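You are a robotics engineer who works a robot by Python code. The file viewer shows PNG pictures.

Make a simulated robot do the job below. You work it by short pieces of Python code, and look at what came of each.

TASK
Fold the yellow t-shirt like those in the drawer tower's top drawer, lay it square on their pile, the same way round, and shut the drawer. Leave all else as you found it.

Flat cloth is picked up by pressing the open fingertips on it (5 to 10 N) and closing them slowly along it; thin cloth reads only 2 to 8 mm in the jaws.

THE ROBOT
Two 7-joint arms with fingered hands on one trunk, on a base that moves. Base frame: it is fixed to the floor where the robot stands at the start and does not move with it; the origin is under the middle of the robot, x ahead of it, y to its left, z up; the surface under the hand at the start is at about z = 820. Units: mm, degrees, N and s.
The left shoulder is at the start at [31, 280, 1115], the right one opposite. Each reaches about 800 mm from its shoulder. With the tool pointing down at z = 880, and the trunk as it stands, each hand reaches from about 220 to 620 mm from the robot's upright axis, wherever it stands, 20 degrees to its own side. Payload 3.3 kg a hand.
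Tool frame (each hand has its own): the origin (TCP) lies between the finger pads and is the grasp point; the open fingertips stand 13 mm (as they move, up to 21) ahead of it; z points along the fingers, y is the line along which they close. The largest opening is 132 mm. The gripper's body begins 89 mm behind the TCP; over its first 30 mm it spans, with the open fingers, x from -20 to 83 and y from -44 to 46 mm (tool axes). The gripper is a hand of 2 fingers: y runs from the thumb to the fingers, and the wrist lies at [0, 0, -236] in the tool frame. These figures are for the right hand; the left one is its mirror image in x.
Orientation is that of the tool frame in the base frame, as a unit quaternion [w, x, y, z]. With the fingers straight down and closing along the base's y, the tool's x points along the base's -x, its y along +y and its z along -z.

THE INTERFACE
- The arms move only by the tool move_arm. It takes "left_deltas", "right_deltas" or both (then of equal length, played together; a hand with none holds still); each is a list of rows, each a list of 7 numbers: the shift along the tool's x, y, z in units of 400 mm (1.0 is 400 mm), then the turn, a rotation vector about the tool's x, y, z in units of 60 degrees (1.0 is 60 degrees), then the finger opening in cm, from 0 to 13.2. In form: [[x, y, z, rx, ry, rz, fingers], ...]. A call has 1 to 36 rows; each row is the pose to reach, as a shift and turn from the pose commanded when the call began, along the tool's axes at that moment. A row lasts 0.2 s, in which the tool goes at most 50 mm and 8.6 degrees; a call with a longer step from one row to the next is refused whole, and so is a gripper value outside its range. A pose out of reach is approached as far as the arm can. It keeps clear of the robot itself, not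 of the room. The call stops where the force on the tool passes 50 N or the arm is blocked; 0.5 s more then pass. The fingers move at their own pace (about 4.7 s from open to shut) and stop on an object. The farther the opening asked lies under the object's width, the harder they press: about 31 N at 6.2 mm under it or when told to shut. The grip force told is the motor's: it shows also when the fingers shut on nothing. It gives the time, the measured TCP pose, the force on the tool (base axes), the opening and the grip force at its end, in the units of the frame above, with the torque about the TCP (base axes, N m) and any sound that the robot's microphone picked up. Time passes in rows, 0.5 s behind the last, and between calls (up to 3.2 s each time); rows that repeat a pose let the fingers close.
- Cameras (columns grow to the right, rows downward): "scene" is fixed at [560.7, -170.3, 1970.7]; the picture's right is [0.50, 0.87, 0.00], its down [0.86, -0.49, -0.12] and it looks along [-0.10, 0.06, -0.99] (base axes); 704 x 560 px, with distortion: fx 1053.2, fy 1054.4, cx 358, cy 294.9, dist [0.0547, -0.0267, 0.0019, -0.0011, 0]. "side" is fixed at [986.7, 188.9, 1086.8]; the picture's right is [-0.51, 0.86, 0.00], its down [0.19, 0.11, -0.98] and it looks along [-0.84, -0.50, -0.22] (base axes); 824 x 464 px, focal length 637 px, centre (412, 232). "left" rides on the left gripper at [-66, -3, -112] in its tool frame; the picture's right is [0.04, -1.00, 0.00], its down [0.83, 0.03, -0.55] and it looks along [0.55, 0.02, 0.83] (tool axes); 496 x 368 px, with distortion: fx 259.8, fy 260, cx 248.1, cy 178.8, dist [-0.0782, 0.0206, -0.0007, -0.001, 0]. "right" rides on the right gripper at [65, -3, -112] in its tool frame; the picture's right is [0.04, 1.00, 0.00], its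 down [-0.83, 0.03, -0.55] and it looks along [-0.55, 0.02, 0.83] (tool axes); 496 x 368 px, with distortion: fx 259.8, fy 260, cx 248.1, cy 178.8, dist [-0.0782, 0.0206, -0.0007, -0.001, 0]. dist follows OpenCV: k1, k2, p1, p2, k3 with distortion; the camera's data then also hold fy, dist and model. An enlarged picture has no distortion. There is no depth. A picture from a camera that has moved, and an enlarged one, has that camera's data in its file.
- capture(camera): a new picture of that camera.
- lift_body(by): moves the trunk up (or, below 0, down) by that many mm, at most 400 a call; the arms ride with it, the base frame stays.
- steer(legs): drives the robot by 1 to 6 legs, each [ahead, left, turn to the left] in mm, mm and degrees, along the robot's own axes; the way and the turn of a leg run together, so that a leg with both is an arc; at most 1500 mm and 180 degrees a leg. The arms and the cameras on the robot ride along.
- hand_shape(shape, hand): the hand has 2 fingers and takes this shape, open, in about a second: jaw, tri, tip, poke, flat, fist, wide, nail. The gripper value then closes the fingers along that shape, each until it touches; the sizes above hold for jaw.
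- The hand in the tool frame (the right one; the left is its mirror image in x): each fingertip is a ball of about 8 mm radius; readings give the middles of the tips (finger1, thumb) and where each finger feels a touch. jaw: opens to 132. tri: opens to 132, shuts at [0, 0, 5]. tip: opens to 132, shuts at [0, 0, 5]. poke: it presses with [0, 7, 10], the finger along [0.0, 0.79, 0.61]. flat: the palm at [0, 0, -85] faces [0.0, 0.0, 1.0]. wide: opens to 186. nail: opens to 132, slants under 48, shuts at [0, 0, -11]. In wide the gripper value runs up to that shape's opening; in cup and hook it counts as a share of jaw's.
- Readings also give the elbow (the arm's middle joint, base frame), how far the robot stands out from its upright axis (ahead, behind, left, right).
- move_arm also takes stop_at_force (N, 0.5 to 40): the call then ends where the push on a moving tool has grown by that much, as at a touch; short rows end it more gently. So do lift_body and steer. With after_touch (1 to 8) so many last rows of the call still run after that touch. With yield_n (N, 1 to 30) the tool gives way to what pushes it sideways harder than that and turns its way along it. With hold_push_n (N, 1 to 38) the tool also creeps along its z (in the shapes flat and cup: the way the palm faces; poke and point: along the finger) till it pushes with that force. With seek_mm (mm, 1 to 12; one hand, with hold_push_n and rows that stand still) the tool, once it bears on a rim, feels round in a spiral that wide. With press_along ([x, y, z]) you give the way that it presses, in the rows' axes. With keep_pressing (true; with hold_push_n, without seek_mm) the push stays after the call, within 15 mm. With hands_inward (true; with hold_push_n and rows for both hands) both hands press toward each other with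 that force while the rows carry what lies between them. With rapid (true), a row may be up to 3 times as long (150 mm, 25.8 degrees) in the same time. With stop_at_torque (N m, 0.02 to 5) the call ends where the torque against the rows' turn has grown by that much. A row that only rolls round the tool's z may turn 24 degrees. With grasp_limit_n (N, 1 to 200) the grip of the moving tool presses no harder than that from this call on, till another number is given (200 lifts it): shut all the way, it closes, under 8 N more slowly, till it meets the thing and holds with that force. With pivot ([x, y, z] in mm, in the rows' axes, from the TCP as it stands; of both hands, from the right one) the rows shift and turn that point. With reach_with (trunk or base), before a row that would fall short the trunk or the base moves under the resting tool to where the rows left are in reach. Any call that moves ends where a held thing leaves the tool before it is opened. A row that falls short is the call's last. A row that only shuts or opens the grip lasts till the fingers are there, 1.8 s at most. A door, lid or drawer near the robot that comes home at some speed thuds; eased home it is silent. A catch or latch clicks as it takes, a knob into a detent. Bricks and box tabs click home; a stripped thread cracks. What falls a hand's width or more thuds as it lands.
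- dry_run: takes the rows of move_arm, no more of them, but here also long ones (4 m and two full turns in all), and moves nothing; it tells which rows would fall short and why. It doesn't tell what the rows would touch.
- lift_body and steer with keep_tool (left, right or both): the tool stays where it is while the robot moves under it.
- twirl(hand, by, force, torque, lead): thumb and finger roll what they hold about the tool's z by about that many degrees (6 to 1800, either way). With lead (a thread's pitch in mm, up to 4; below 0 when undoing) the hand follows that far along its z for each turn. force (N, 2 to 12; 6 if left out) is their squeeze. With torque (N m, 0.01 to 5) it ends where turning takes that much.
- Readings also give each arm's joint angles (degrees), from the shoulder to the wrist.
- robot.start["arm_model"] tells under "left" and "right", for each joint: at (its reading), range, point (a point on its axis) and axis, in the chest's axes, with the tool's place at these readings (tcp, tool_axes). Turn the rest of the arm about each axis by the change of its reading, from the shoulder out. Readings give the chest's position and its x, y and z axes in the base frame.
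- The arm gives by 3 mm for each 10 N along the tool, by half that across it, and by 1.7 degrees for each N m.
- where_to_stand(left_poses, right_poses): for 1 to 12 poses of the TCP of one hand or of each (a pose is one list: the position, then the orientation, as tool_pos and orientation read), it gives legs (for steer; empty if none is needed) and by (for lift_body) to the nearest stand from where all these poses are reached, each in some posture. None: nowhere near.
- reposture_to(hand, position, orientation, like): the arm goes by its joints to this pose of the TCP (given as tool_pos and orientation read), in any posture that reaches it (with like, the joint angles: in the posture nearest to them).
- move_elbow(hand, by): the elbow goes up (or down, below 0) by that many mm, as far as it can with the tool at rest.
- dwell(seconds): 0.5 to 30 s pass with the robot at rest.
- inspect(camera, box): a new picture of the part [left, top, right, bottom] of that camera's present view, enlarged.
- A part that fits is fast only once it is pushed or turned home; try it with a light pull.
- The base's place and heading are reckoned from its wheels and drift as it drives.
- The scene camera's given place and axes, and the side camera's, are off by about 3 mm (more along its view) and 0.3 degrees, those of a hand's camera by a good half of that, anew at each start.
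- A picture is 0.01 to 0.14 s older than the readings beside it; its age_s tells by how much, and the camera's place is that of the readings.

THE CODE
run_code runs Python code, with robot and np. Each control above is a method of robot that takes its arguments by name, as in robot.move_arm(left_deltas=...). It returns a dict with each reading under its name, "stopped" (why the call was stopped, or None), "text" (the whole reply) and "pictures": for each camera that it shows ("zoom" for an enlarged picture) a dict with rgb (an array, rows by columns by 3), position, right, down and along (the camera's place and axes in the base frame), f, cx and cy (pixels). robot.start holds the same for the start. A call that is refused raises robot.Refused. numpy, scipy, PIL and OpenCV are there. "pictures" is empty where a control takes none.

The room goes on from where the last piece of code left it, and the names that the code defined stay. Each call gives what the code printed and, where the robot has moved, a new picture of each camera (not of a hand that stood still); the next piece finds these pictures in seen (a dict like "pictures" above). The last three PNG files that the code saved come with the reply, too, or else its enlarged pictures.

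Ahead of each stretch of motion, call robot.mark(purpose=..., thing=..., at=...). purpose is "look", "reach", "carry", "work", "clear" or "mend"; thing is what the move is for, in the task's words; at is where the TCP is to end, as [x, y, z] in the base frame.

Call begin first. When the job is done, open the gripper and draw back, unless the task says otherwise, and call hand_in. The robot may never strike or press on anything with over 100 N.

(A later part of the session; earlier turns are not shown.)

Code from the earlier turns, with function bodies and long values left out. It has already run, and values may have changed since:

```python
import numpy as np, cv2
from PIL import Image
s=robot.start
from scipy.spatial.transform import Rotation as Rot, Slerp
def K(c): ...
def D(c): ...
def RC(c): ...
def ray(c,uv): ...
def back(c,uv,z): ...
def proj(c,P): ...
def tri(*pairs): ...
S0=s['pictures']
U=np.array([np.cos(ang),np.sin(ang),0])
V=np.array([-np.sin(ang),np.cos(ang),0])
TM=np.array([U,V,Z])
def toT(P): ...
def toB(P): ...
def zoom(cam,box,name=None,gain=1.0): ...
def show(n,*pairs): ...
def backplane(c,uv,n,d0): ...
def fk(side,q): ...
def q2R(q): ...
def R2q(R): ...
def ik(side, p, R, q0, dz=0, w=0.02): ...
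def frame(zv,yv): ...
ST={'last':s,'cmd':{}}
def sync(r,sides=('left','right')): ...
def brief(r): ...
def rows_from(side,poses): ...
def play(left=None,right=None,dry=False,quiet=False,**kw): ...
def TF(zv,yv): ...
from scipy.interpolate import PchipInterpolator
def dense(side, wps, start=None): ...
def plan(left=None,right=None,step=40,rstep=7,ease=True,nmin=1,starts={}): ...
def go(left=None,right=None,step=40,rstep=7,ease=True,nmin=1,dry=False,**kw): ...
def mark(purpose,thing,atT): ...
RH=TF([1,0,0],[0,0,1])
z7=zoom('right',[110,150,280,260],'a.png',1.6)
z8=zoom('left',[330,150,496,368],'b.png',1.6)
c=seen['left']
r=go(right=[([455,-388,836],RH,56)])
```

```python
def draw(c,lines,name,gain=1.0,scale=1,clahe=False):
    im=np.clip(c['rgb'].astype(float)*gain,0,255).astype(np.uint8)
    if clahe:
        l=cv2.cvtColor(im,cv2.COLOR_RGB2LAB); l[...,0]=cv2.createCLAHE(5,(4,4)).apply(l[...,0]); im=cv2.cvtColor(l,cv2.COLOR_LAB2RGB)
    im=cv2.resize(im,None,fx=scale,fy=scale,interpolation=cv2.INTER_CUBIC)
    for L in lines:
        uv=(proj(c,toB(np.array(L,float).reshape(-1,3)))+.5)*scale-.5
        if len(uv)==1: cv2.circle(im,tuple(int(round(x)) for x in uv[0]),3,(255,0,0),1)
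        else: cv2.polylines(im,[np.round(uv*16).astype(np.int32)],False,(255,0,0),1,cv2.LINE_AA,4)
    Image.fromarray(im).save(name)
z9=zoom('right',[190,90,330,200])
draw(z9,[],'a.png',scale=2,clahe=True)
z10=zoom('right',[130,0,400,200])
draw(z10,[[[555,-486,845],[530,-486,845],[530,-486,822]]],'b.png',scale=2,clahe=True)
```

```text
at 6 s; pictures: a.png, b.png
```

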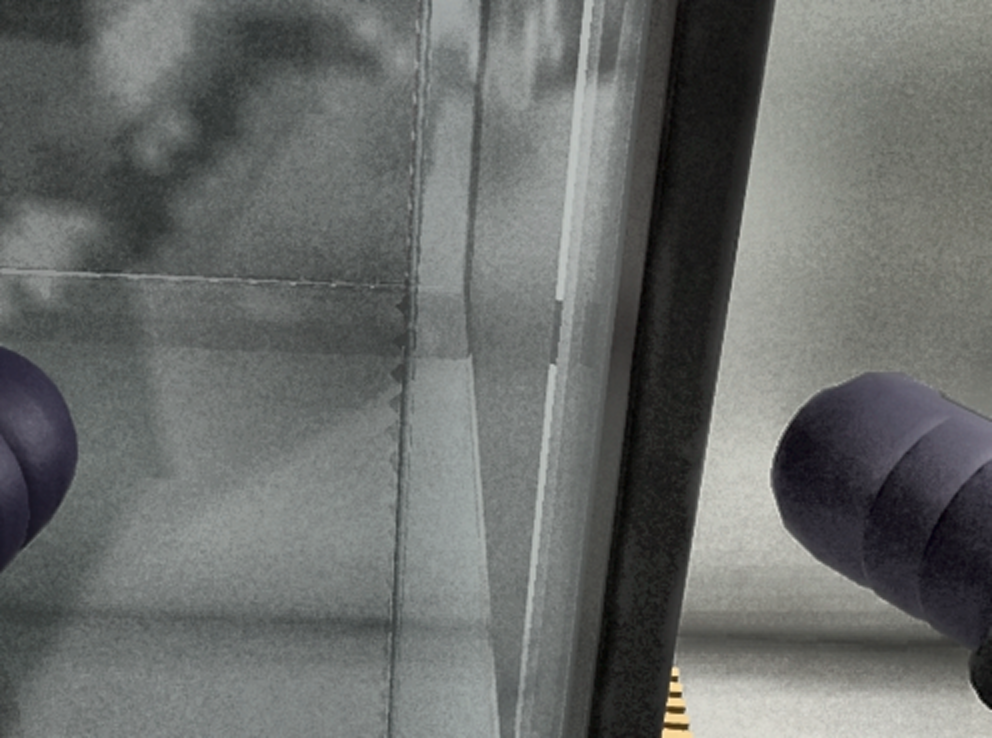

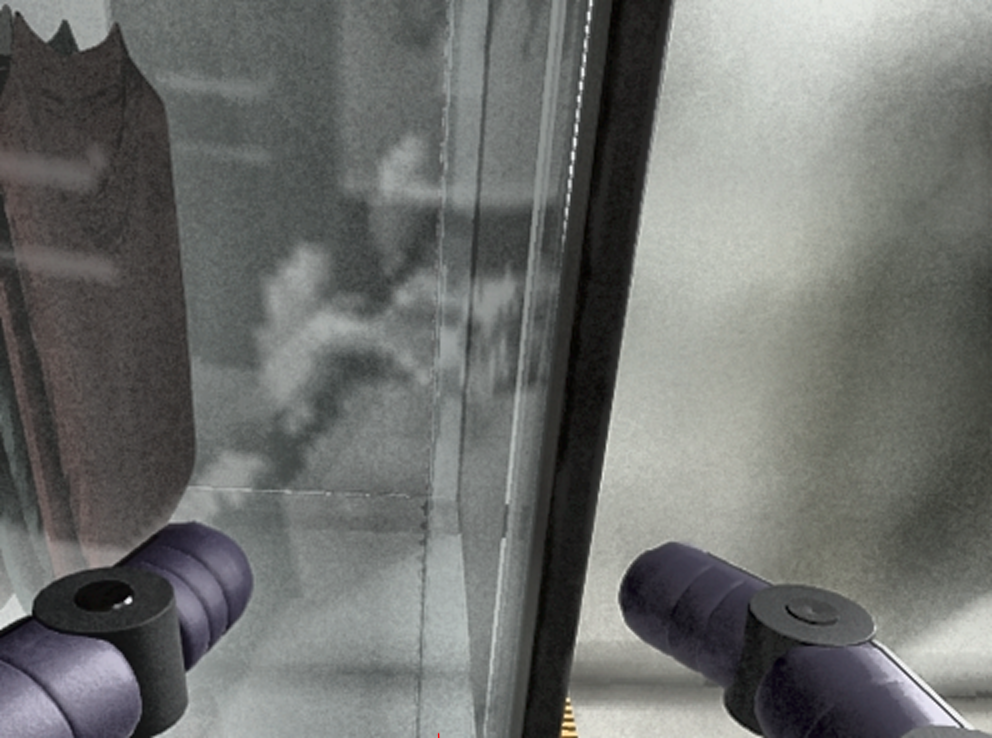

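```python
z10=zoom('right',[180,140,340,280])
draw(z10,[[[555,-486,845],[530,-486,845],[530,-486,822]],[[552,-570,880],[552,-300,880]]],'b.png',scale=2,clahe=True)
draw(z10,[],'a.png',scale=2,gain=1.5)
print(ST['last']['right_fingertips'])
```

```text
[[-0.6, 35.8, 4.3], [-0.3, -36.1, 5.5]]
at 6 s; pictures: b.png, a.png
```

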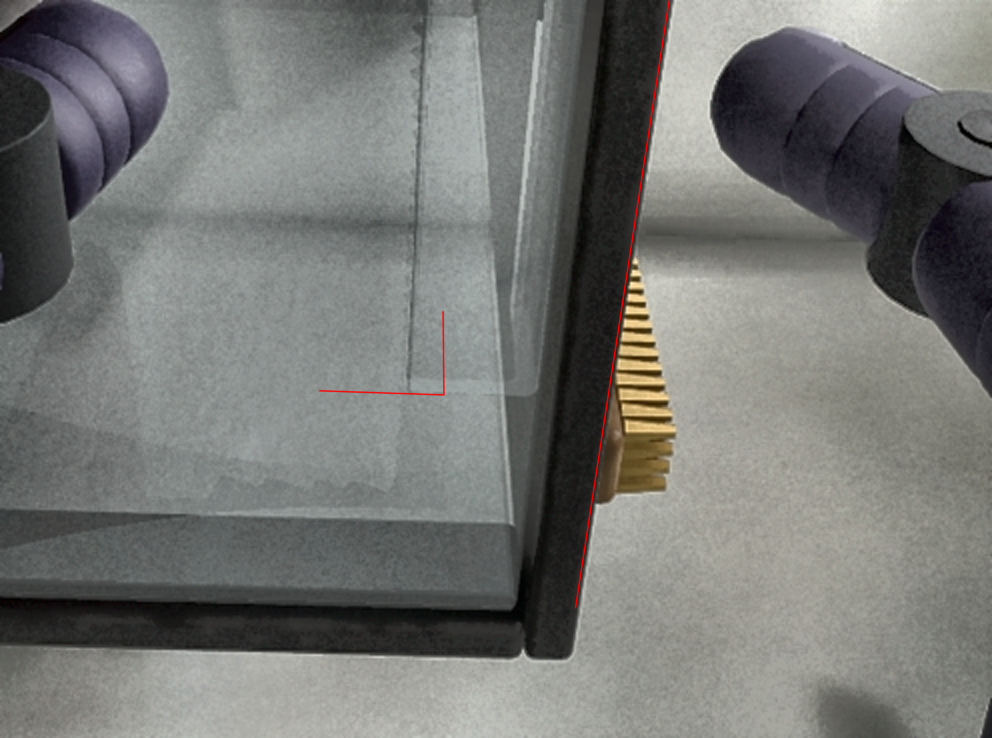

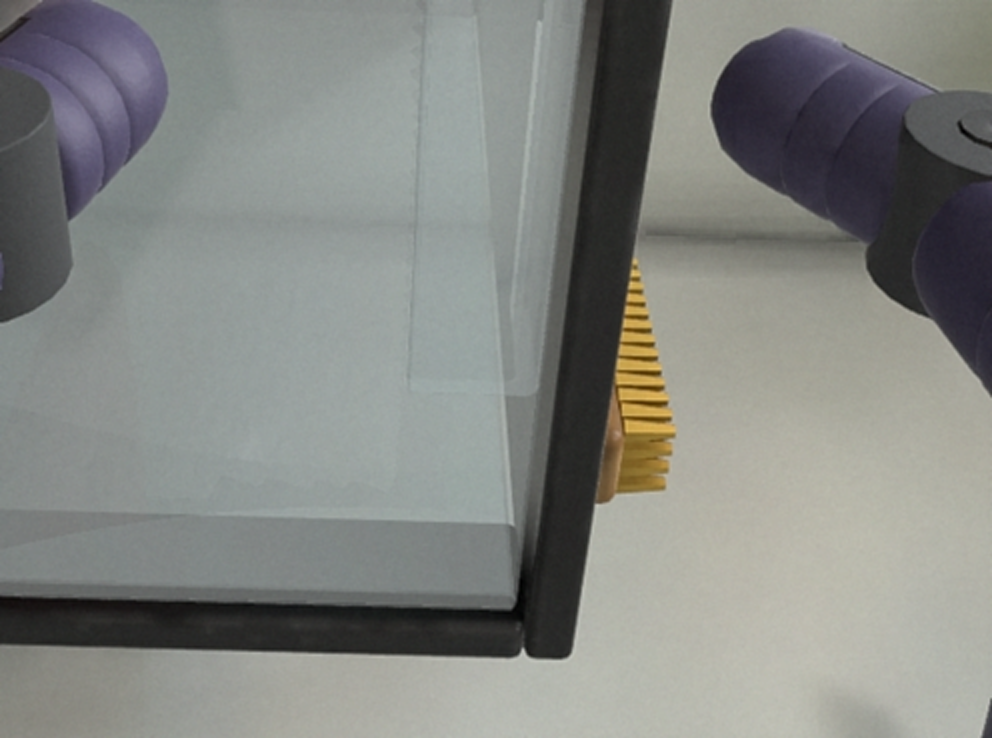

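```python
def lineV(*views):
    # each view: cam, two pixels on the edge ; returns point of intersection line at v=-388
    A=[];b=[]
    for c,a1,a2 in views:
        d=ray(c,[a1,a2]); n=np.cross(d[0],d[1]); n/=np.linalg.norm(n); A.append(n); b.append(n@c['position'])
    dr=toT(np.cross(A[0],A[1])); dr/=dr[1]
    A.append(V);b.append(-388); return toT(np.linalg.lstsq(np.array(A),np.array(b),rcond=None)[0]),np.round(dr,3).tolist()
print('top outer',lineV((z7,(60,171),(296,176)),(z10,(537/2,390/2),(572/2,20/2))))
print('lip bottom',lineV((z7,(60,144),(299,150)),(z10,(409/2,390/2),(426/2,5/2))))
print('tower top edge',lineV((z7,(40,226),(470,238)),(z10,(573/2,650/2),(671/2,0))))
print('end',toT(backplane(z10,[(409/2,391/2),(537/2,395/2)],U,520)))
```

```text
top outer (array([ 521.9, -388. ,  859.7]), [0.013, 1.0, -0.014])
lip bottom (array([ 519.6, -388. ,  838.4]), [0.007, 1.0, -0.001])
tower top edge (array([ 545.4, -388. ,  879. ]), [0.014, 1.0, -0.001])
end [[ 520.  -476.7  838.5]
 [ 520.  -476.6  860.9]]
at 6 s; pictures: none, as the robot has not moved
```

```python
mark('reach',"top drawer's handle",[529,-386,849])
r=go(right=[([495,-386,848],None,42),([528,-386,848],None,42)],step=22)
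p,R,g=ST['cmd']['right']
r=play(right=[(p,R,10)],grasp_limit_n=25)
print(r['text'])
```

```text
t 7.7 stopped None base [3.7, -2.7, -25.7] chest [12.5, -8.4, 1115.6]
  left T [ 347.2   -2.7 1035.2] z [-0.0, 0.0, -1.0] y [0.01, 1.0, 0.0] F(T) [ 0.   0.  -0.1] open 131.9 grip 0.1 q [144, -13, -110, 75, -72, 56, -92] elb [ 216.  186. 1324.]
  right T [ 527.8 -384.4  849.7] z [1.0, 0.0, 0.0] y [-0.0, 0.0, 1.0] F(T) [-0.4  0.  -0.3] open 43.2 grip 0.0 q [45, 58, -100, 100, 66, -24, 55] elb [ 139. -515.  980.]
   right joints allow a turn about the tool's z of [120.0, -230.0]
t 8.8 stopped None base [3.8, -2.7, -25.7] chest [13.1, -8.6, 1115.6]
  left T [ 347.5   -2.7 1035.1] z [-0.0, 0.0, -1.0] y [0.01, 1.0, 0.0] F(T) [ 0.   0.1 -0.2] open 131.9 grip 0.1 q [144, -13, -110, 75, -72, 56, -92] elb [ 216.  186. 1324.]
  right T [ 529.4 -384.5  850.6] z [1.0, 0.0, 0.01] y [-0.01, 0.0, 1.0] F(T) [ 3.6  0.2 -0.1] open 19.4 grip 24.7 q [45, 58, -100, 100, 66, -24, 55] elb [ 140. -514.  980.]
   left_mean force [0.07, -0.01, 0.01]
   right_mean force [0.94, -0.29, -0.07]
   right_touch [[0.3, 10.3, 4.4], [0.5, -14.7, -6.0]]
   right joints allow a turn about the tool's z of [120.0, -230.0]
time_s: 8.8
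left_tool_pos: [314.2, -148.5, 1035.1]
left_orientation: [-0.002, 0.22, 0.976, 0.001]
left_ft_force: [0.1, 0.1, -0.2]
left_mean force: [0.07, -0.01, 0.01]
left_moment: [-0.02, 0.02, -0.01]
left_opening: 131.9
left_grip_force: 0.1
left_shape: jaw
left_fingertips: [[0.0, 74.1, 4.7], [0.5, -74.7, 5.1]]
left_joint angles: [143.7, -13.1, -109.5, 75.2, -72.4, 55.5, -91.5]
left_elbow: [274.0, 78.0, 1324.0]
right_tool_pos: [318.8, -571.4, 850.6]
right_orientation: [0.598, 0.592, 0.38, 0.383]
right_ft_force: [3.4, -1.3, -0.1]
right_mean force: [0.94, -0.29, -0.07]
right_moment: [-0.14, -0.33, 0.04]
right_opening: 19.4
right_grip_force: 24.7
right_shape: jaw
right_fingertips: [[-0.4, 14.9, 3.3], [-0.4, -15.3, 2.8]]
right_touch: [[0.3, 10.3, 4.4], [0.5, -14.7, -6.0]]
right_joint angles: [44.6, 58.2, -99.6, 99.7, 66.4, -23.6, 55.3]
right_elbow: [-89.0, -525.0, 980.0]
right joints allow a turn about the tool's z of: [120.0, -230.0]
trunk travel left (down, up): [-397.0, 364.0]
robot x, y, heading: [3.8, -2.7, -25.7]
stands out: [550.0, 300.0, 340.0, 580.0]
chest position: [13.1, -8.6, 1115.6]
chest axes: [[0.9015, -0.429, -0.0569], [0.4298, 0.9029, 0.0021], [0.0505, -0.0263, 0.9984]]
at 9 s; pictures: scene, right, side
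```

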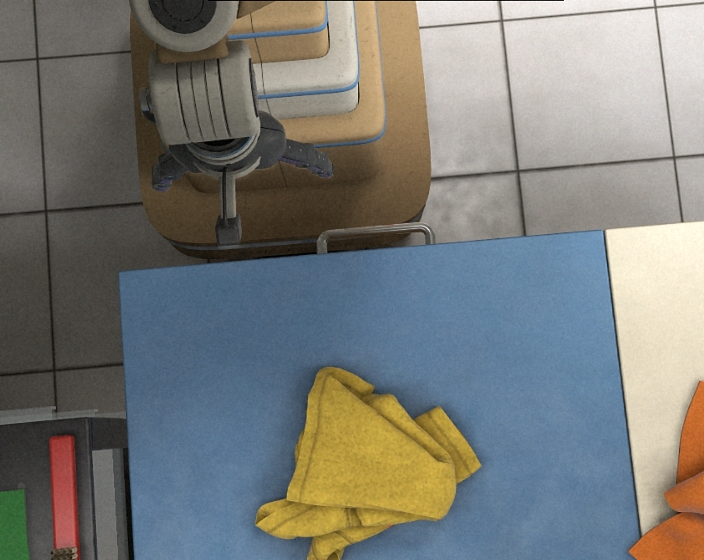

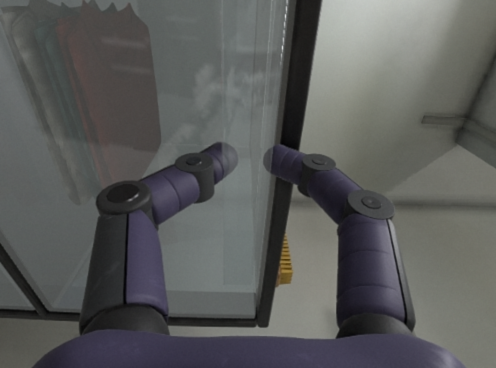

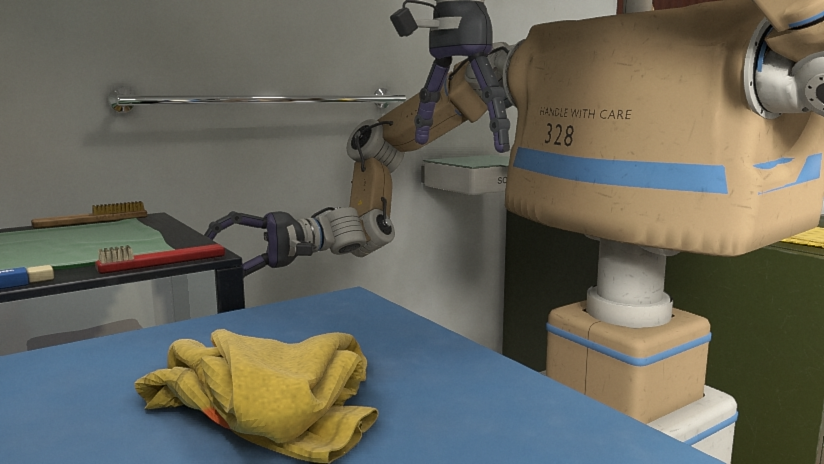

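```python
p,e=tri((S0['side'],(505,180)),(z8,(462,303))); print('socks',toT(p),e)
print(toT(backplane(S0['side'],[(424,160),(424,187)],V,-700)))
go(right=[([240,-383,848],None,10)],dry=True)
if toT(p)[0]<-220:
    mark('work','top drawer',[240,-383,848])
    r=go(right=[([330,-384,848],None,10)],step=20,yield_n=6)
```

```text
socks [-191.4 -503.   886.7] [0.3, 0.3]
[[-100.9 -700.   921.1]
 [-101.3 -700.   853.7]]
every row is in reach
right fingertips at the last pose, as now bent (base frame): [[60.0, -449.0, 864.0], [59.0, -449.0, 834.0]]
at 9 s; pictures: scene, side
```

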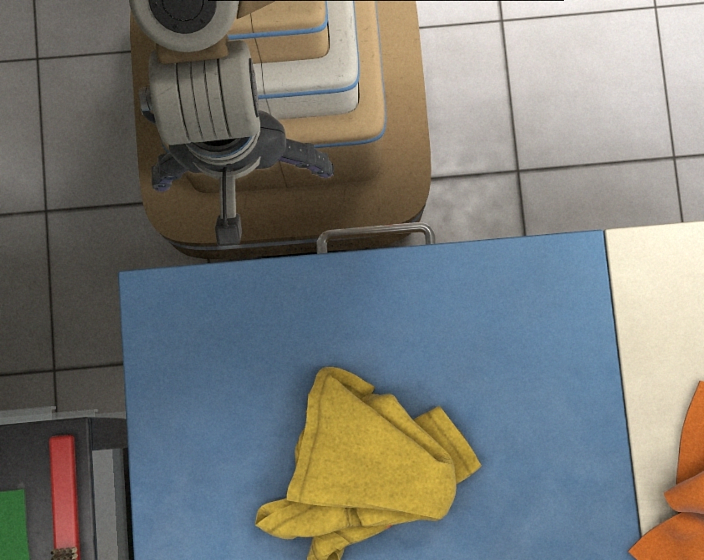

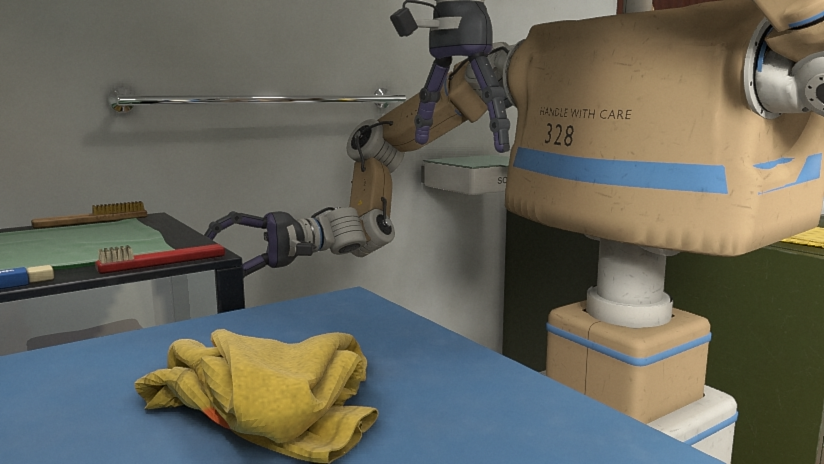

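```python
print(toT(backplane(S0['side'],[(472,168),(472,195)],V,-503)))
mark('work','top drawer',[240,-383,848])
r=go(right=[([330,-384,848],None,10)],step=20,yield_n=6)
```

```text
[[ -91.3 -503.   921. ]
 [ -92.9 -503.   860.3]]
t 11.5 stopped None base [3.7, -2.7, -25.7] chest [11.9, -8.3, 1115.6]
  left T [ 347.3   -2.7 1035.1] z [-0.0, 0.0, -1.0] y [0.01, 1.0, 0.0] F(T) [ 0.2 -0.  -0.1] open 131.9 grip 0.1 q [144, -13, -110, 75, -72, 56, -92] elb [ 217.  185. 1324.]
  right T [ 330.3 -382.9  850.7] z [1.0, 0.0, 0.01] y [-0.01, 0.0, 1.0] F(T) [ 4.3 -0.5  0.1] open 19.1 grip 24.6 q [-8, 67, -77, 127, 85, 3, 30] elb [   4. -537.  976.]
   right_touch [[-0.2, 9.5, 4.4], [0.6, -14.2, -5.9]]
   right joints allow a turn about the tool's z of [140.0, -200.0]
at 12 s; pictures: scene, right, side
```

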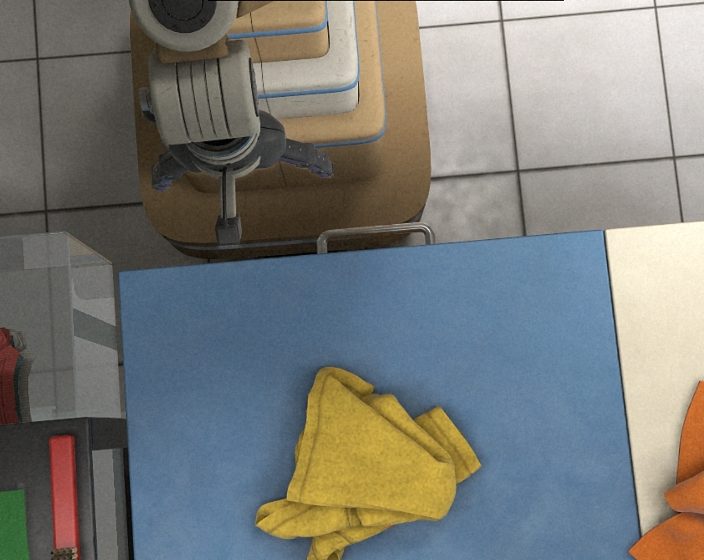

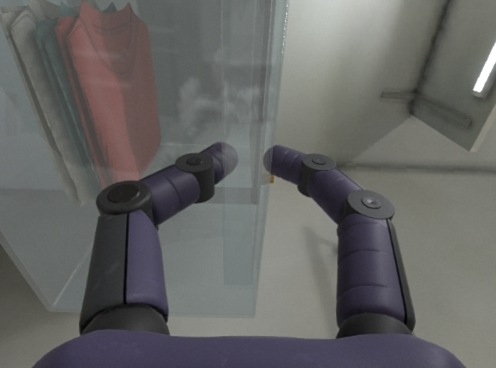

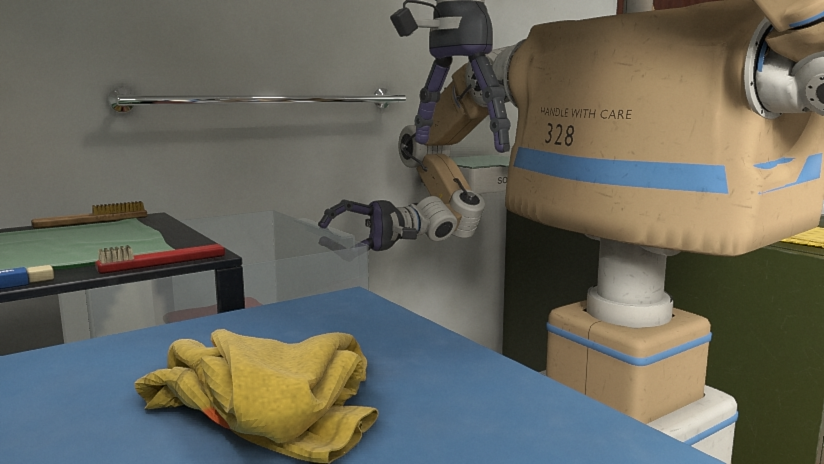

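```python
r=go(right=[([250,-382,849],None,10)],step=10,ease=False,stop_at_force=9)
z11=zoom('scene',[0,150,140,440],'a.png',1.5)
z12=zoom('side',[330,90,540,260],'b.png',1.3)
```

```text
t 15.1 stopped None base [3.7, -2.7, -25.7] chest [11.3, -8.1, 1115.6]
  left T [ 347.1   -2.7 1035.2] z [-0.0, 0.0, -1.0] y [0.01, 1.0, 0.0] F(T) [0.1 0.2 0.1] open 131.9 grip 0.0 q [144, -13, -110, 75, -72, 56, -92] elb [ 217.  185. 1324.]
  right T [ 250.8 -382.2  850.4] z [1.0, 0.0, 0.01] y [-0.01, 0.0, 1.0] F(T) [ 4.1 -2.4  1.8] open 19.1 grip 24.9 q [-38, 63, -61, 129, 85, 19, 28] elb [ -63. -528.  990.]
   right_touch [[-0.2, 10.6, 4.5], [-0.4, -14.2, -5.8]]
   right joints allow a turn about the tool's z of [140.0, -200.0]
at 15 s; pictures: scene, right, side, a.png, b.png
```

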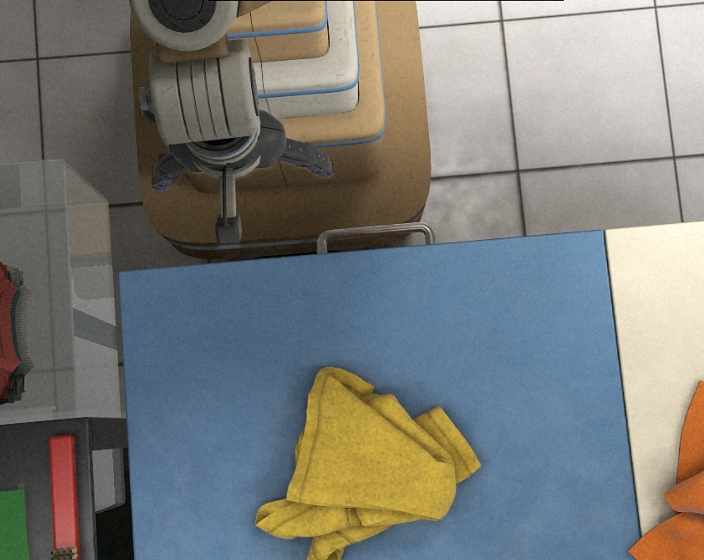

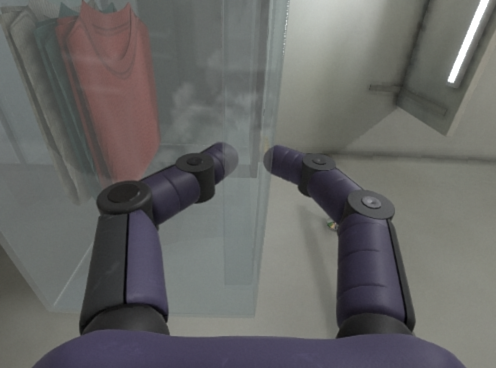

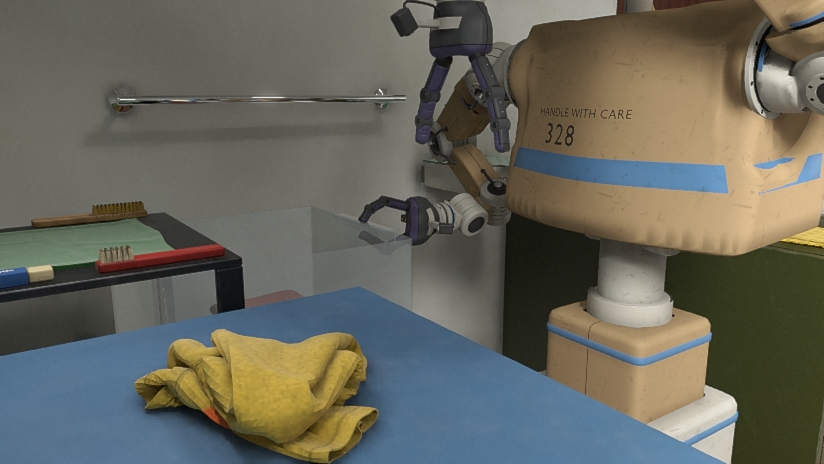

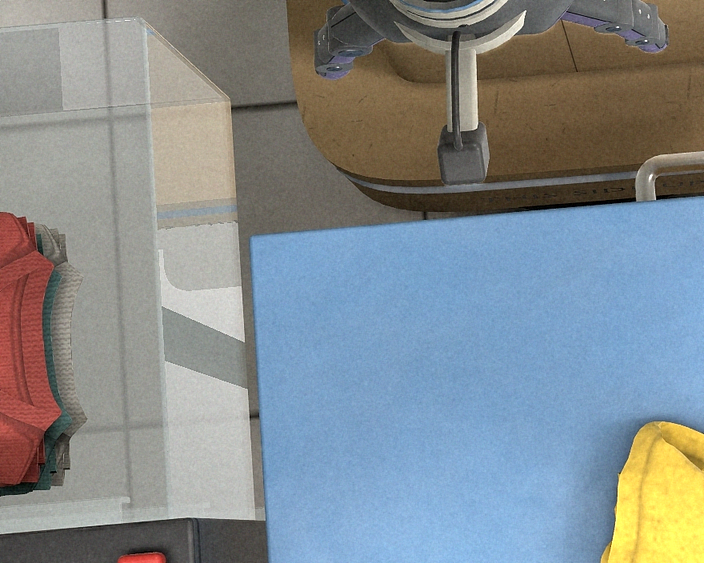

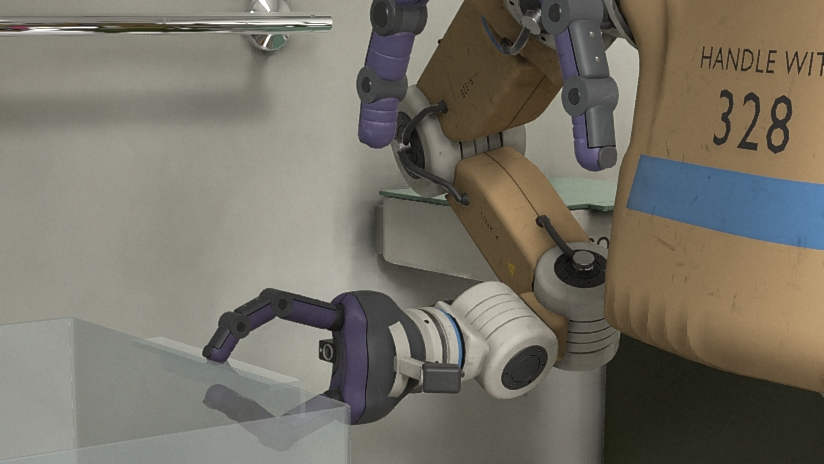

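```python
def robot_frame(r=None):
    r=r or ST['last']; x,y,h=r['robot x, y, heading']; Rb=Rot.from_euler('z',h,degrees=True).as_matrix()
    return np.array([x,y,0.]),Rb,r['chest position'][2]-1115.4
def simulate(side,poses,every=2,base=None,q=None):
    o,Rb,dz=base or robot_frame(); q=np.array(ST['last'][side+'_joint angles']) if q is None else q
    for i,(p,R,g) in enumerate(poses):
        q,e,pts=ik(side,Rb.T@(p-o),Rb.T@R,q,dz)
        if i%every==0 or i==len(poses)-1 or e>2: print(i,toT(p).round(),q.round(),round(e,1),'elb',toT(Rb@pts[3]+o).round())
    return q
RD=TF([0,0,-1],[0,1,0])
R1=TF([1,-0.12,0],[0,0,1]); R2=TF([1,-0.15,-0.35],[0,0.25,1])
P=plan(right=[([222,-370,851],R1,42),([232,-362,925],R2,80),([375,-380,950],RD,132)],step=30)
simulate('right',P['right'])
play(**P,dry=True)
```

```text
0 [ 230. -374.  850.] [-44.  57. -57. 130.  84.  23.  23.] 0.0 elb [ -89. -511.  983.]
2 [ 225. -365.  881.] [-66.  49. -35. 144.  66.  19.   5.] 16.3 elb [-148. -489. 1021.]
3 [ 228. -363.  910.] [-66.  54. -37. 144.  71.  19.   4.] 56.6 elb [-132. -505. 1028.]
4 [ 232. -362.  925.] [-66.  59. -39. 144.  75.  17.   3.] 85.4 elb [-113. -521. 1037.]
5 [ 237. -362.  929.] [-66.  75. -45. 144.  84.  16.   8.] 95.2 elb [ -49. -557. 1063.]
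6 [ 242. -362.  932.] [-66.  82. -44. 144.  84.  11.   9.] 104.4 elb [ -16. -567. 1076.]
7 [ 248. -362.  935.] [  81.  143. -123.  144.    0.    8.   38.] 98.2 elb [-184. -473. 1145.]
8 [ 254. -362.  938.] [  65.  136. -102.  144.   -0.    7.   50.] 95.3 elb [-138. -501. 1201.]
9 [ 262. -363.  940.] [ 46. 135. -79. 144.  -0.   7.  61.] 87.6 elb [ -89. -506. 1256.]
10 [ 270. -363.  942.] [ 30. 138. -60. 144.  -0.   7.  70.] 75.8 elb [ -45. -494. 1299.]
11 [ 278. -364.  944.] [ 19. 143. -48. 144.  -0.   8.  75.] 61.1 elb [ -10. -474. 1331.]
12 [ 288. -365.  945.] [ 13. 147. -38. 144.  -1.   9.  79.] 44.2 elb [  15. -455. 1351.]
13 [ 298. -366.  947.] [ 11. 147. -29. 144.  -8.  10.  82.] 25.7 elb [  25. -451. 1354.]
14 [ 309. -367.  948.] [  8. 147. -20. 144. -14.  10.  83.] 6.1 elb [  37. -448. 1356.]
16 [ 333. -371.  949.] [ -2. 147.  -5. 133. -24.  22.  79.] 0.0 elb [  83. -443. 1355.]
18 [ 359. -376.  950.] [-16. 147.  10. 119. -38.  33.  68.] 0.0 elb [ 138. -437. 1341.]
20 [ 375. -380.  950.] [-25. 147.  21. 110. -51.  38.  58.] 0.0 elb [ 173. -434. 1324.]
right hand would fall short: row 3, 4, 5, 6, 7, 8, 9, 10, 11, 12, 13, 14, 15, 16, 17, 18, 19, 20, 21 (row 3: joint 4 at its end (1 is at the shoulder); short by 15.0 mm and 4.0 degrees; another posture of the arm reaches the last pose; with reach_with the robot looks for a place from which the rows are in reach)
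right fingertips at the last pose, as now bent (base frame): [[187.0, -489.0, 945.0], [174.0, -516.0, 946.0]]
at 15 s; pictures: scene, side
```

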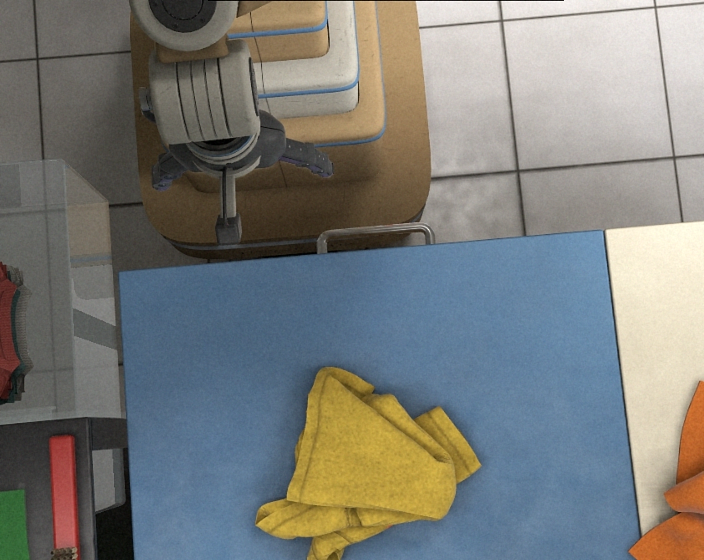

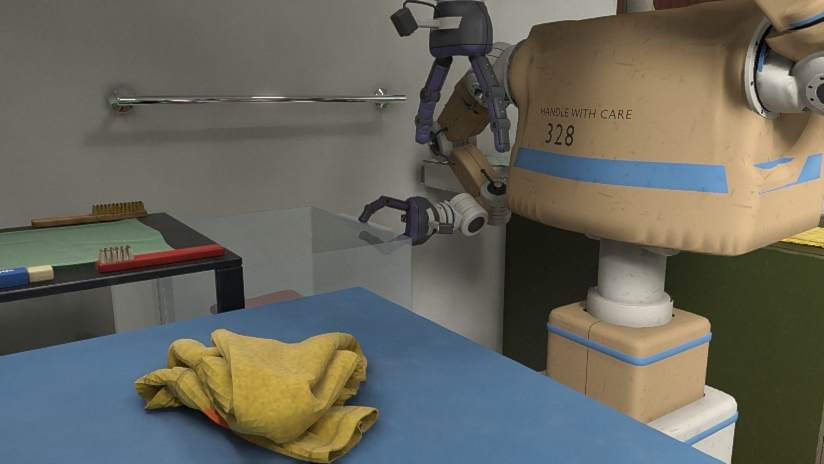

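```python
mark('clear',"top drawer's handle",[224,-292,940])
p,R,g=ST['cmd']['right']
r=play(right=[(p,R,44)],quiet=True)
r=robot.steer(legs=[[-28,90,0]]); sync(r); brief(r)
if toT(r['right_tool_pos'])[0]<228:
    r=robot.lift_body(by=90); sync(r); brief(r)
P=plan(right=[([330,-320,945],TF([1,-0.1,-0.25],[0,0.2,1]),80),([380,-380,950],RD,132)],step=35)
simulate('right',P['right'])
play(**P,dry=True)
```

```text
t 18.9 stopped None base [12.6, 91.1, -25.3] chest [24.2, 85.4, 1115.6]
  left T [ 319.8   87.2 1035.1] z [-0.0, 0.0, -1.0] y [0.01, 1.0, 0.0] F(T) [ 0.3 -0.2  0.1] open 131.9 grip 0.1 q [144, -13, -110, 75, -72, 56, -92] elb [ 190.  275. 1323.]
  right T [ 223.8 -292.2  851.2] z [1.0, 0.0, 0.02] y [-0.02, -0.0, 1.0] F(T) [-0.5 -0.   0.1] open 44.1 grip 0.0 q [-38, 63, -60, 129, 85, 19, 28] elb [ -91. -438.  990.]
t 20.5 stopped None base [12.6, 90.9, -25.3] chest [18.2, 88.0, 1205.9]
  left T [ 320.3   86.6 1124.4] z [-0.0, 0.0, -1.0] y [0.01, 1.0, 0.0] F(T) [ 0.1  0.4 -0.2] open 131.9 grip 0.1 q [145, -14, -117, 76, -60, 60, -86] elb [ 173.  273. 1422.]
  right T [ 224.3 -292.3  940.6] z [1.0, 0.0, 0.02] y [-0.02, -0.0, 1.0] F(T) [-0.2  0.2  0. ] open 44.1 grip 0.1 q [-53, 57, -38, 129, 70, 20, 27] elb [-136. -422. 1086.]
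0 [ 246. -297.  941.] [-51.  59. -36. 132.  70.  14.  25.] 0.0 elb [-117. -431. 1090.]
2 [ 318. -315.  944.] [-40.  65. -31. 138.  63. -13.  18.] 0.0 elb [ -71. -449. 1089.]
4 [ 338. -327.  946.] [-40.  82. -29. 139.  62. -25.  25.] 0.0 elb [ -14. -479. 1150.]
6 [ 349. -338.  947.] [-38. 110. -38. 137.  63. -26.  44.] 0.0 elb [  75. -473. 1253.]
8 [ 359. -348.  948.] [-35. 129. -43. 132.  55. -21.  62.] 0.0 elb [ 125. -433. 1324.]
10 [ 366. -357.  948.] [-35. 142. -43. 126.  47. -11.  73.] 0.0 elb [ 155. -389. 1364.]
12 [ 372. -366.  949.] [-32. 147. -39. 119.  34.   0.  77.] 0.0 elb [ 158. -367. 1385.]
14 [ 376. -372.  949.] [-30. 147. -29. 112.  16.  13.  74.] 0.0 elb [ 154. -364. 1392.]
16 [ 379. -377.  950.] [-31. 147. -19. 105.  -0.  24.  67.] 0.0 elb [ 162. -360. 1389.]
18 [ 380. -380.  950.] [-36. 147.  -6.  98. -19.  32.  56.] 0.0 elb [ 179. -355. 1377.]
20 [ 380. -380.  950.] [-40. 147.   3.  94. -32.  35.  48.] 0.0 elb [ 192. -352. 1367.]
every row is in reach
right fingertips at the last pose, as now bent (base frame): [[197.0, -477.0, 946.0], [172.0, -532.0, 947.0]]
at 21 s; pictures: scene, right, left, side
```

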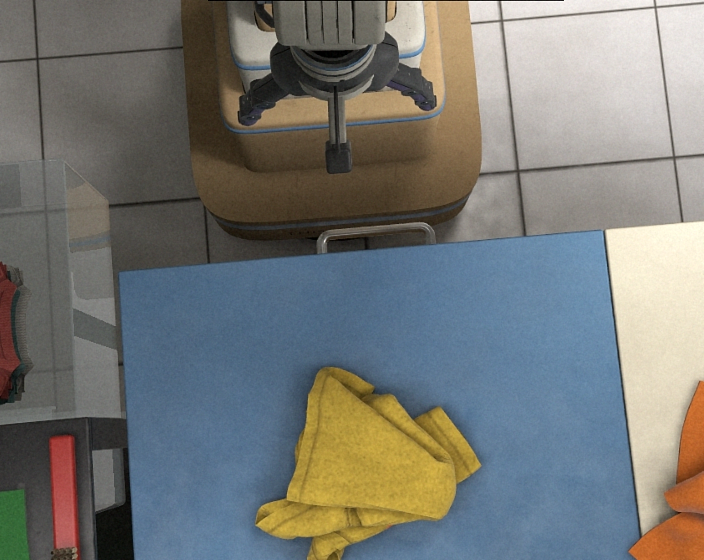

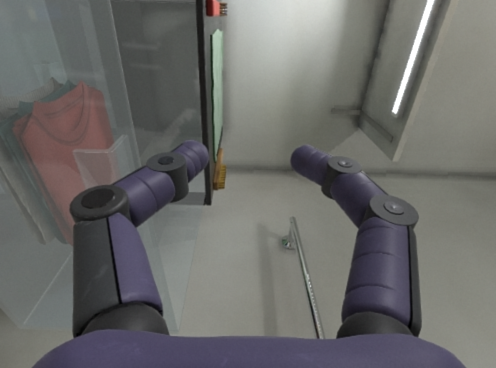

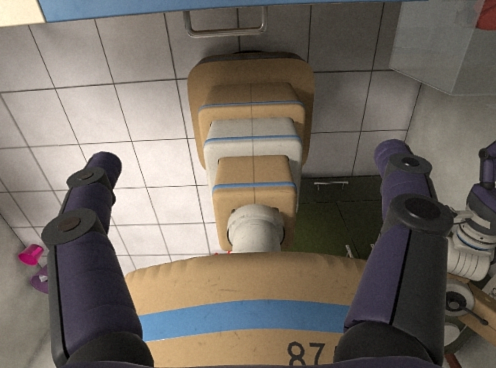

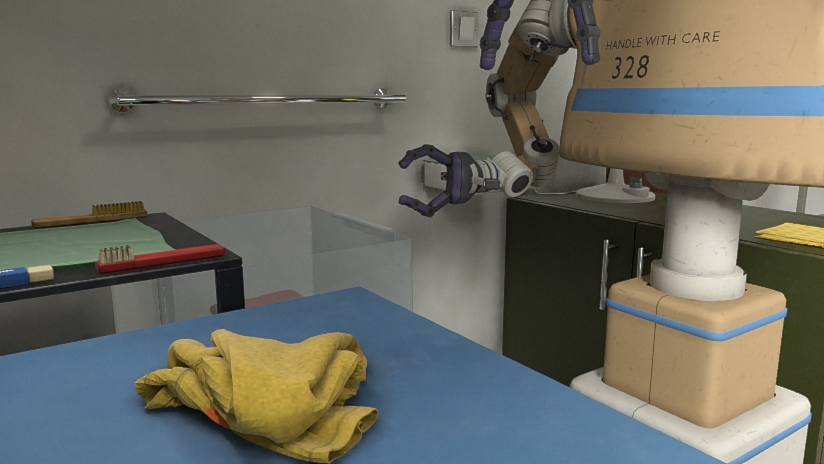

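```python
for mid,Rm,end in [([470,-300,960],TF([1,0,-0.15],[0,0.1,1]),[400,-360,960]),([500,-300,970],TF([1,0,-0.3],[0,0.4,1]),[400,-350,960]),([500,-250,970],TF([1,0,-0.5],[0,0.7,1]),[400,-340,960])]:
    P=plan(right=[(mid,Rm,80),(end,RD,132)],step=40)
    simulate('right',P['right'],every=4); print()
o,Rb,dz=robot_frame()
for pt in ([450,-100,830],[350,50,830],[550,-50,830],[400,-150,1200],[400,-300,830]):
    for q0 in ([150,25,-124,100,-70,54,72],[-35,140,10,100,-40,40,50]):
        for dzz in (0,90):
            q,e,pts=ik('right',pt,frame([0,0,-1],[0,1,0]),q0,dzz); print(pt,dzz,q.round(),round(e,1),pts[3].round())
```

```text
0 [ 250. -293.  943.] [-49.  57. -37. 130.  69.  16.  26.] 0.0 elb [-117. -428. 1083.]
4 [ 423. -296.  956.] [-14.  58. -31. 124.  43. -19.  32.] 0.0 elb [ -20. -432. 1040.]
8 [ 470. -302.  960.] [ -1.  67. -30. 120.  22. -28.  46.] 0.0 elb [  20. -456. 1079.]
12 [ 468. -311.  960.] [ 13.  81. -27. 117. -16. -19.  61.] 0.0 elb [  39. -478. 1152.]
16 [ 461. -323.  960.] [ 42.  73. -29. 105. -60.  -8.  53.] 0.0 elb [  86. -467. 1144.]
20 [ 443. -338.  960.] [ 79.  65. -59.  88. -84.  -2.  40.] 0.0 elb [ 150. -446. 1183.]
24 [ 412. -355.  960.] [ 112.   54. -109.   80.  -84.   13.   29.] 0.0 elb [ 191. -412. 1262.]
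26 [ 400. -360.  960.] [ 116.   50. -117.   79.  -84.   16.   26.] 0.0 elb [ 200. -400. 1276.]

0 [ 250. -292.  943.] [-50.  58. -36. 131.  69.  15.  25.] 0.0 elb [-116. -429. 1085.]
4 [ 426. -295.  962.] [-13.  63. -30. 127.  40. -25.  27.] 0.0 elb [ -12. -445. 1058.]
8 [ 500. -300.  970.] [ 11.  64. -30. 119.   8. -39.  38.] 0.0 elb [  49. -448. 1069.]
12 [ 498. -308.  970.] [ 32.  71. -30. 113. -39. -27.  56.] 0.0 elb [  78. -464. 1122.]
16 [ 487. -319.  969.] [ 57.  63. -36.  97. -74. -16.  48.] 0.0 elb [ 136. -446. 1139.]
20 [ 458. -333.  966.] [ 93.  59. -76.  83. -84.  -1.  38.] 0.0 elb [ 179. -429. 1211.]
24 [ 406. -348.  961.] [ 115.   50. -114.   80.  -84.   15.   29.] 0.0 elb [ 201. -401. 1272.]
25 [ 400. -350.  960.] [ 116.   49. -116.   81.  -84.   16.   29.] 0.0 elb [ 202. -398. 1277.]

0 [ 250. -287.  943.] [-49.  58. -37. 132.  68.  15.  23.] 0.0 elb [-116. -429. 1085.]
4 [ 422. -260.  962.] [ -9.  60. -33. 133.  37. -35.  16.] 0.0 elb [  -4. -438. 1046.]
8 [ 500. -250.  970.] [ 26.  57. -33. 123. -19. -56.  40.] 0.0 elb [  91. -430. 1058.]
12 [ 498. -257.  970.] [ 51.  56. -34. 113. -71. -37.  63.] 0.0 elb [ 149. -428. 1106.]
16 [ 482. -278.  968.] [ 78.  55. -57.  96. -84. -17.  54.] 0.0 elb [ 186. -421. 1172.]
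20 [ 438. -314.  964.] [106.  52. -98.  83. -84.   6.  39.] 0.0 elb [ 203. -405. 1249.]
23 [ 400. -340.  960.] [ 116.   49. -116.   83.  -84.   16.   31.] 0.0 elb [ 204. -396. 1277.]

[450, -100, 830] 0 [ 116.   -3. -129.   77.  -55.   30.   81.] 0.0 [ 310. -244. 1210.]
[450, -100, 830] 90 [ 103.   -5. -133.   70.  -50.   23.   80.] 0.0 [ 322. -233. 1236.]
[450, -100, 830] 0 [-66. 147.  67. 110. -59.  10.  78.] 116.7 [ 281. -417. 1197.]
[450, -100, 830] 90 [-66. 147.  52. 112. -44.   4.  76.] 144.0 [ 281. -420. 1281.]
[350, 50, 830] 0 [ 111.  -23. -110.   71.  -69.   24.   95.] 0.1 [ 284. -142. 1184.]
[350, 50, 830] 90 [ 84. -23. -96.  55. -83.  -5.  78.] 1.8 [ 289. -141. 1163.]
[350, 50, 830] 0 [-66. 147.  72. 127. -51.   6.  96.] 200.8 [ 280. -416. 1200.]
[350, 50, 830] 90 [-66. 147.  58. 127. -40.  -1.  90.] 227.2 [ 281. -419. 1283.]
[550, -50, 830] 0 [ 103.  -22. -147.   30.  -54.   54.   68.] 27.9 [ 298. -155. 1139.]
[550, -50, 830] 90 [  91.  -22. -147.   25.  -50.   45.   68.] 35.2 [ 298. -155. 1172.]
[550, -50, 830] 0 [-66. 147.  65. 102. -51.  10.  72.] 187.3 [ 281. -417. 1196.]
[550, -50, 830] 90 [-66. 147.  53. 104. -39.   6.  72.] 213.1 [ 281. -420. 1281.]
[400, -150, 1200] 0 [ 166.   -7. -147.   70.  -61.   86.   62.] 33.3 [ 143. -230. 1383.]
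[400, -150, 1200] 90 [ 156.   -2. -138.   76.  -65.   73.   65.] 0.0 [ 184. -249. 1455.]
[400, -150, 1200] 0 [-26. 147.  77.  99. -84.  50.  72.] 126.9 [ 165. -416. 1340.]
[400, -150, 1200] 90 [-37. 147.  81. 105. -84.  42.  76.] 93.5 [ 205. -415. 1401.]
[400, -300, 830] 0 [ 125.   33. -137.  107.  -56.   17.   68.] 0.0 [ 263. -422. 1232.]
[400, -300, 830] 90 [ 111.   31. -140.  101.  -48.    8.   66.] 0.0 [ 290. -412. 1264.]
[400, -300, 830] 0 [-56. 147.  43. 107. -56.  17.  68.] 0.0 [ 263. -422. 1231.]
[400, -300, 830] 90 [-66. 147.  37. 105. -45.   7.  67.] 15.0 [ 280. -424. 1275.]
at 21 s; pictures: none, as the robot has not moved
```

```python
mark('look','pile in the top drawer',[400,-360,955])
r=go(right=[([470,-298,962],TF([1,0,-0.2],[0,0.2,1]),132),([400,-360,955],RD,132)],step=40)
cP=r['pictures']['right']
print(proj(cP,toB([[360,-300,760],[530,-480,760]])))
zP=zoom('right',[125,0,345,190],'a.png',1.2)
```

```text
t 26.2 stopped None base [12.6, 90.9, -25.3] chest [20.4, 86.8, 1205.3]
  left T [ 320.    87.  1125.3] z [-0.0, 0.0, -1.0] y [0.01, 1.0, 0.0] F(T) [ 0.4 -0.1 -0.2] open 131.9 grip 0.1 q [146, -14, -116, 77, -61, 60, -86] elb [ 172.  274. 1423.]
  right T [ 399.9 -360.4  956. ] z [-0.0, -0.0, -1.0] y [-0.0, 1.0, -0.0] F(T) [ 0.2 -0.1  0. ] open 131.7 grip 0.2 q [114, 48, -118, 76, -84, 17, 25] elb [ 195. -391. 1276.]
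   right joints allow a turn about the tool's z of [140.0, -200.0]
Traceback (most recent call last):
  File "code21", line 4, in <module>
    cP=r['pictures']['right']
       ~~~~~~~~~~~~~^^^^^^^^^
KeyError: 'right'
at 26 s; pictures: scene, right, side
```

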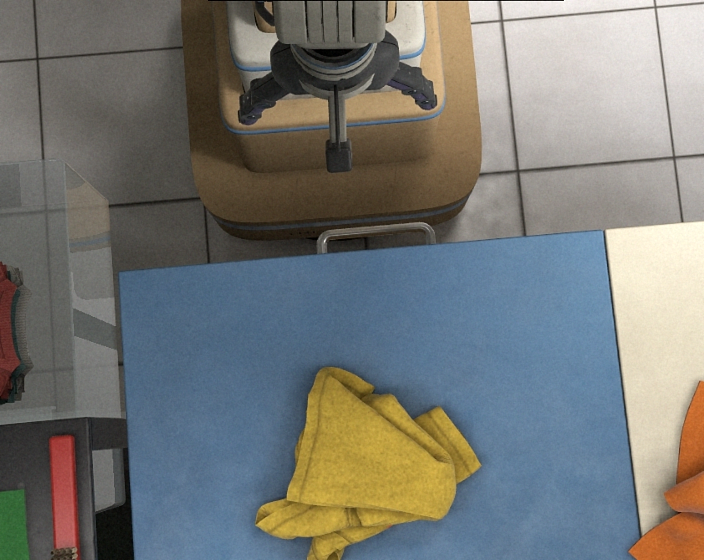

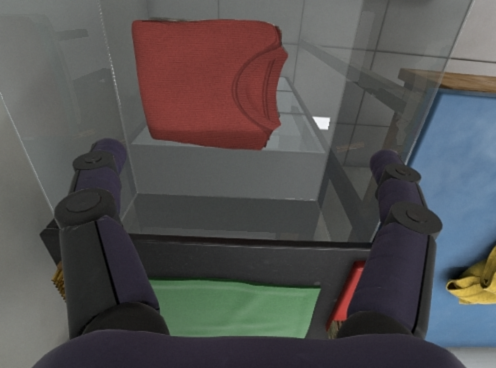

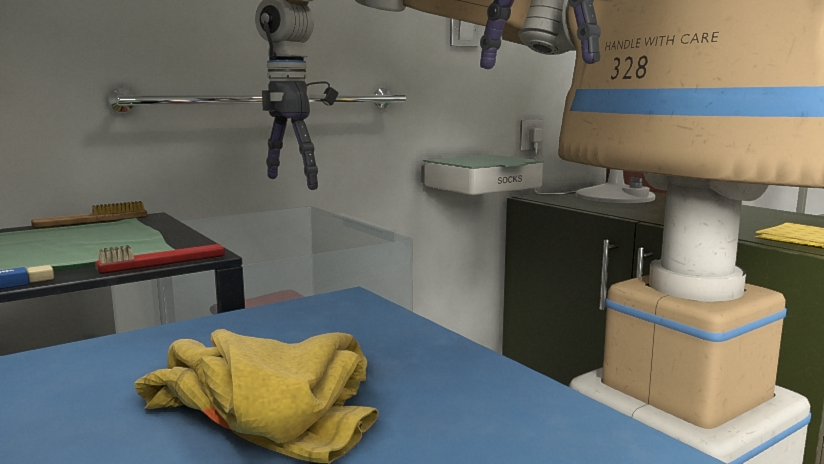

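```python
cP=seen['right']
zP=zoom('right',[110,5,320,160]); draw(zP,[],'a.png',gain=1.5,scale=2)
zP2=zoom('scene',[0,250,60,415]); draw(zP2,[],'b.png',gain=1.8,scale=1.5)
zP3=zoom('right',[235,10,315,155]); draw(zP3,[],'c.png',gain=1.6,scale=2)
```

```text
at 26 s; pictures: a.png, b.png, c.png
```

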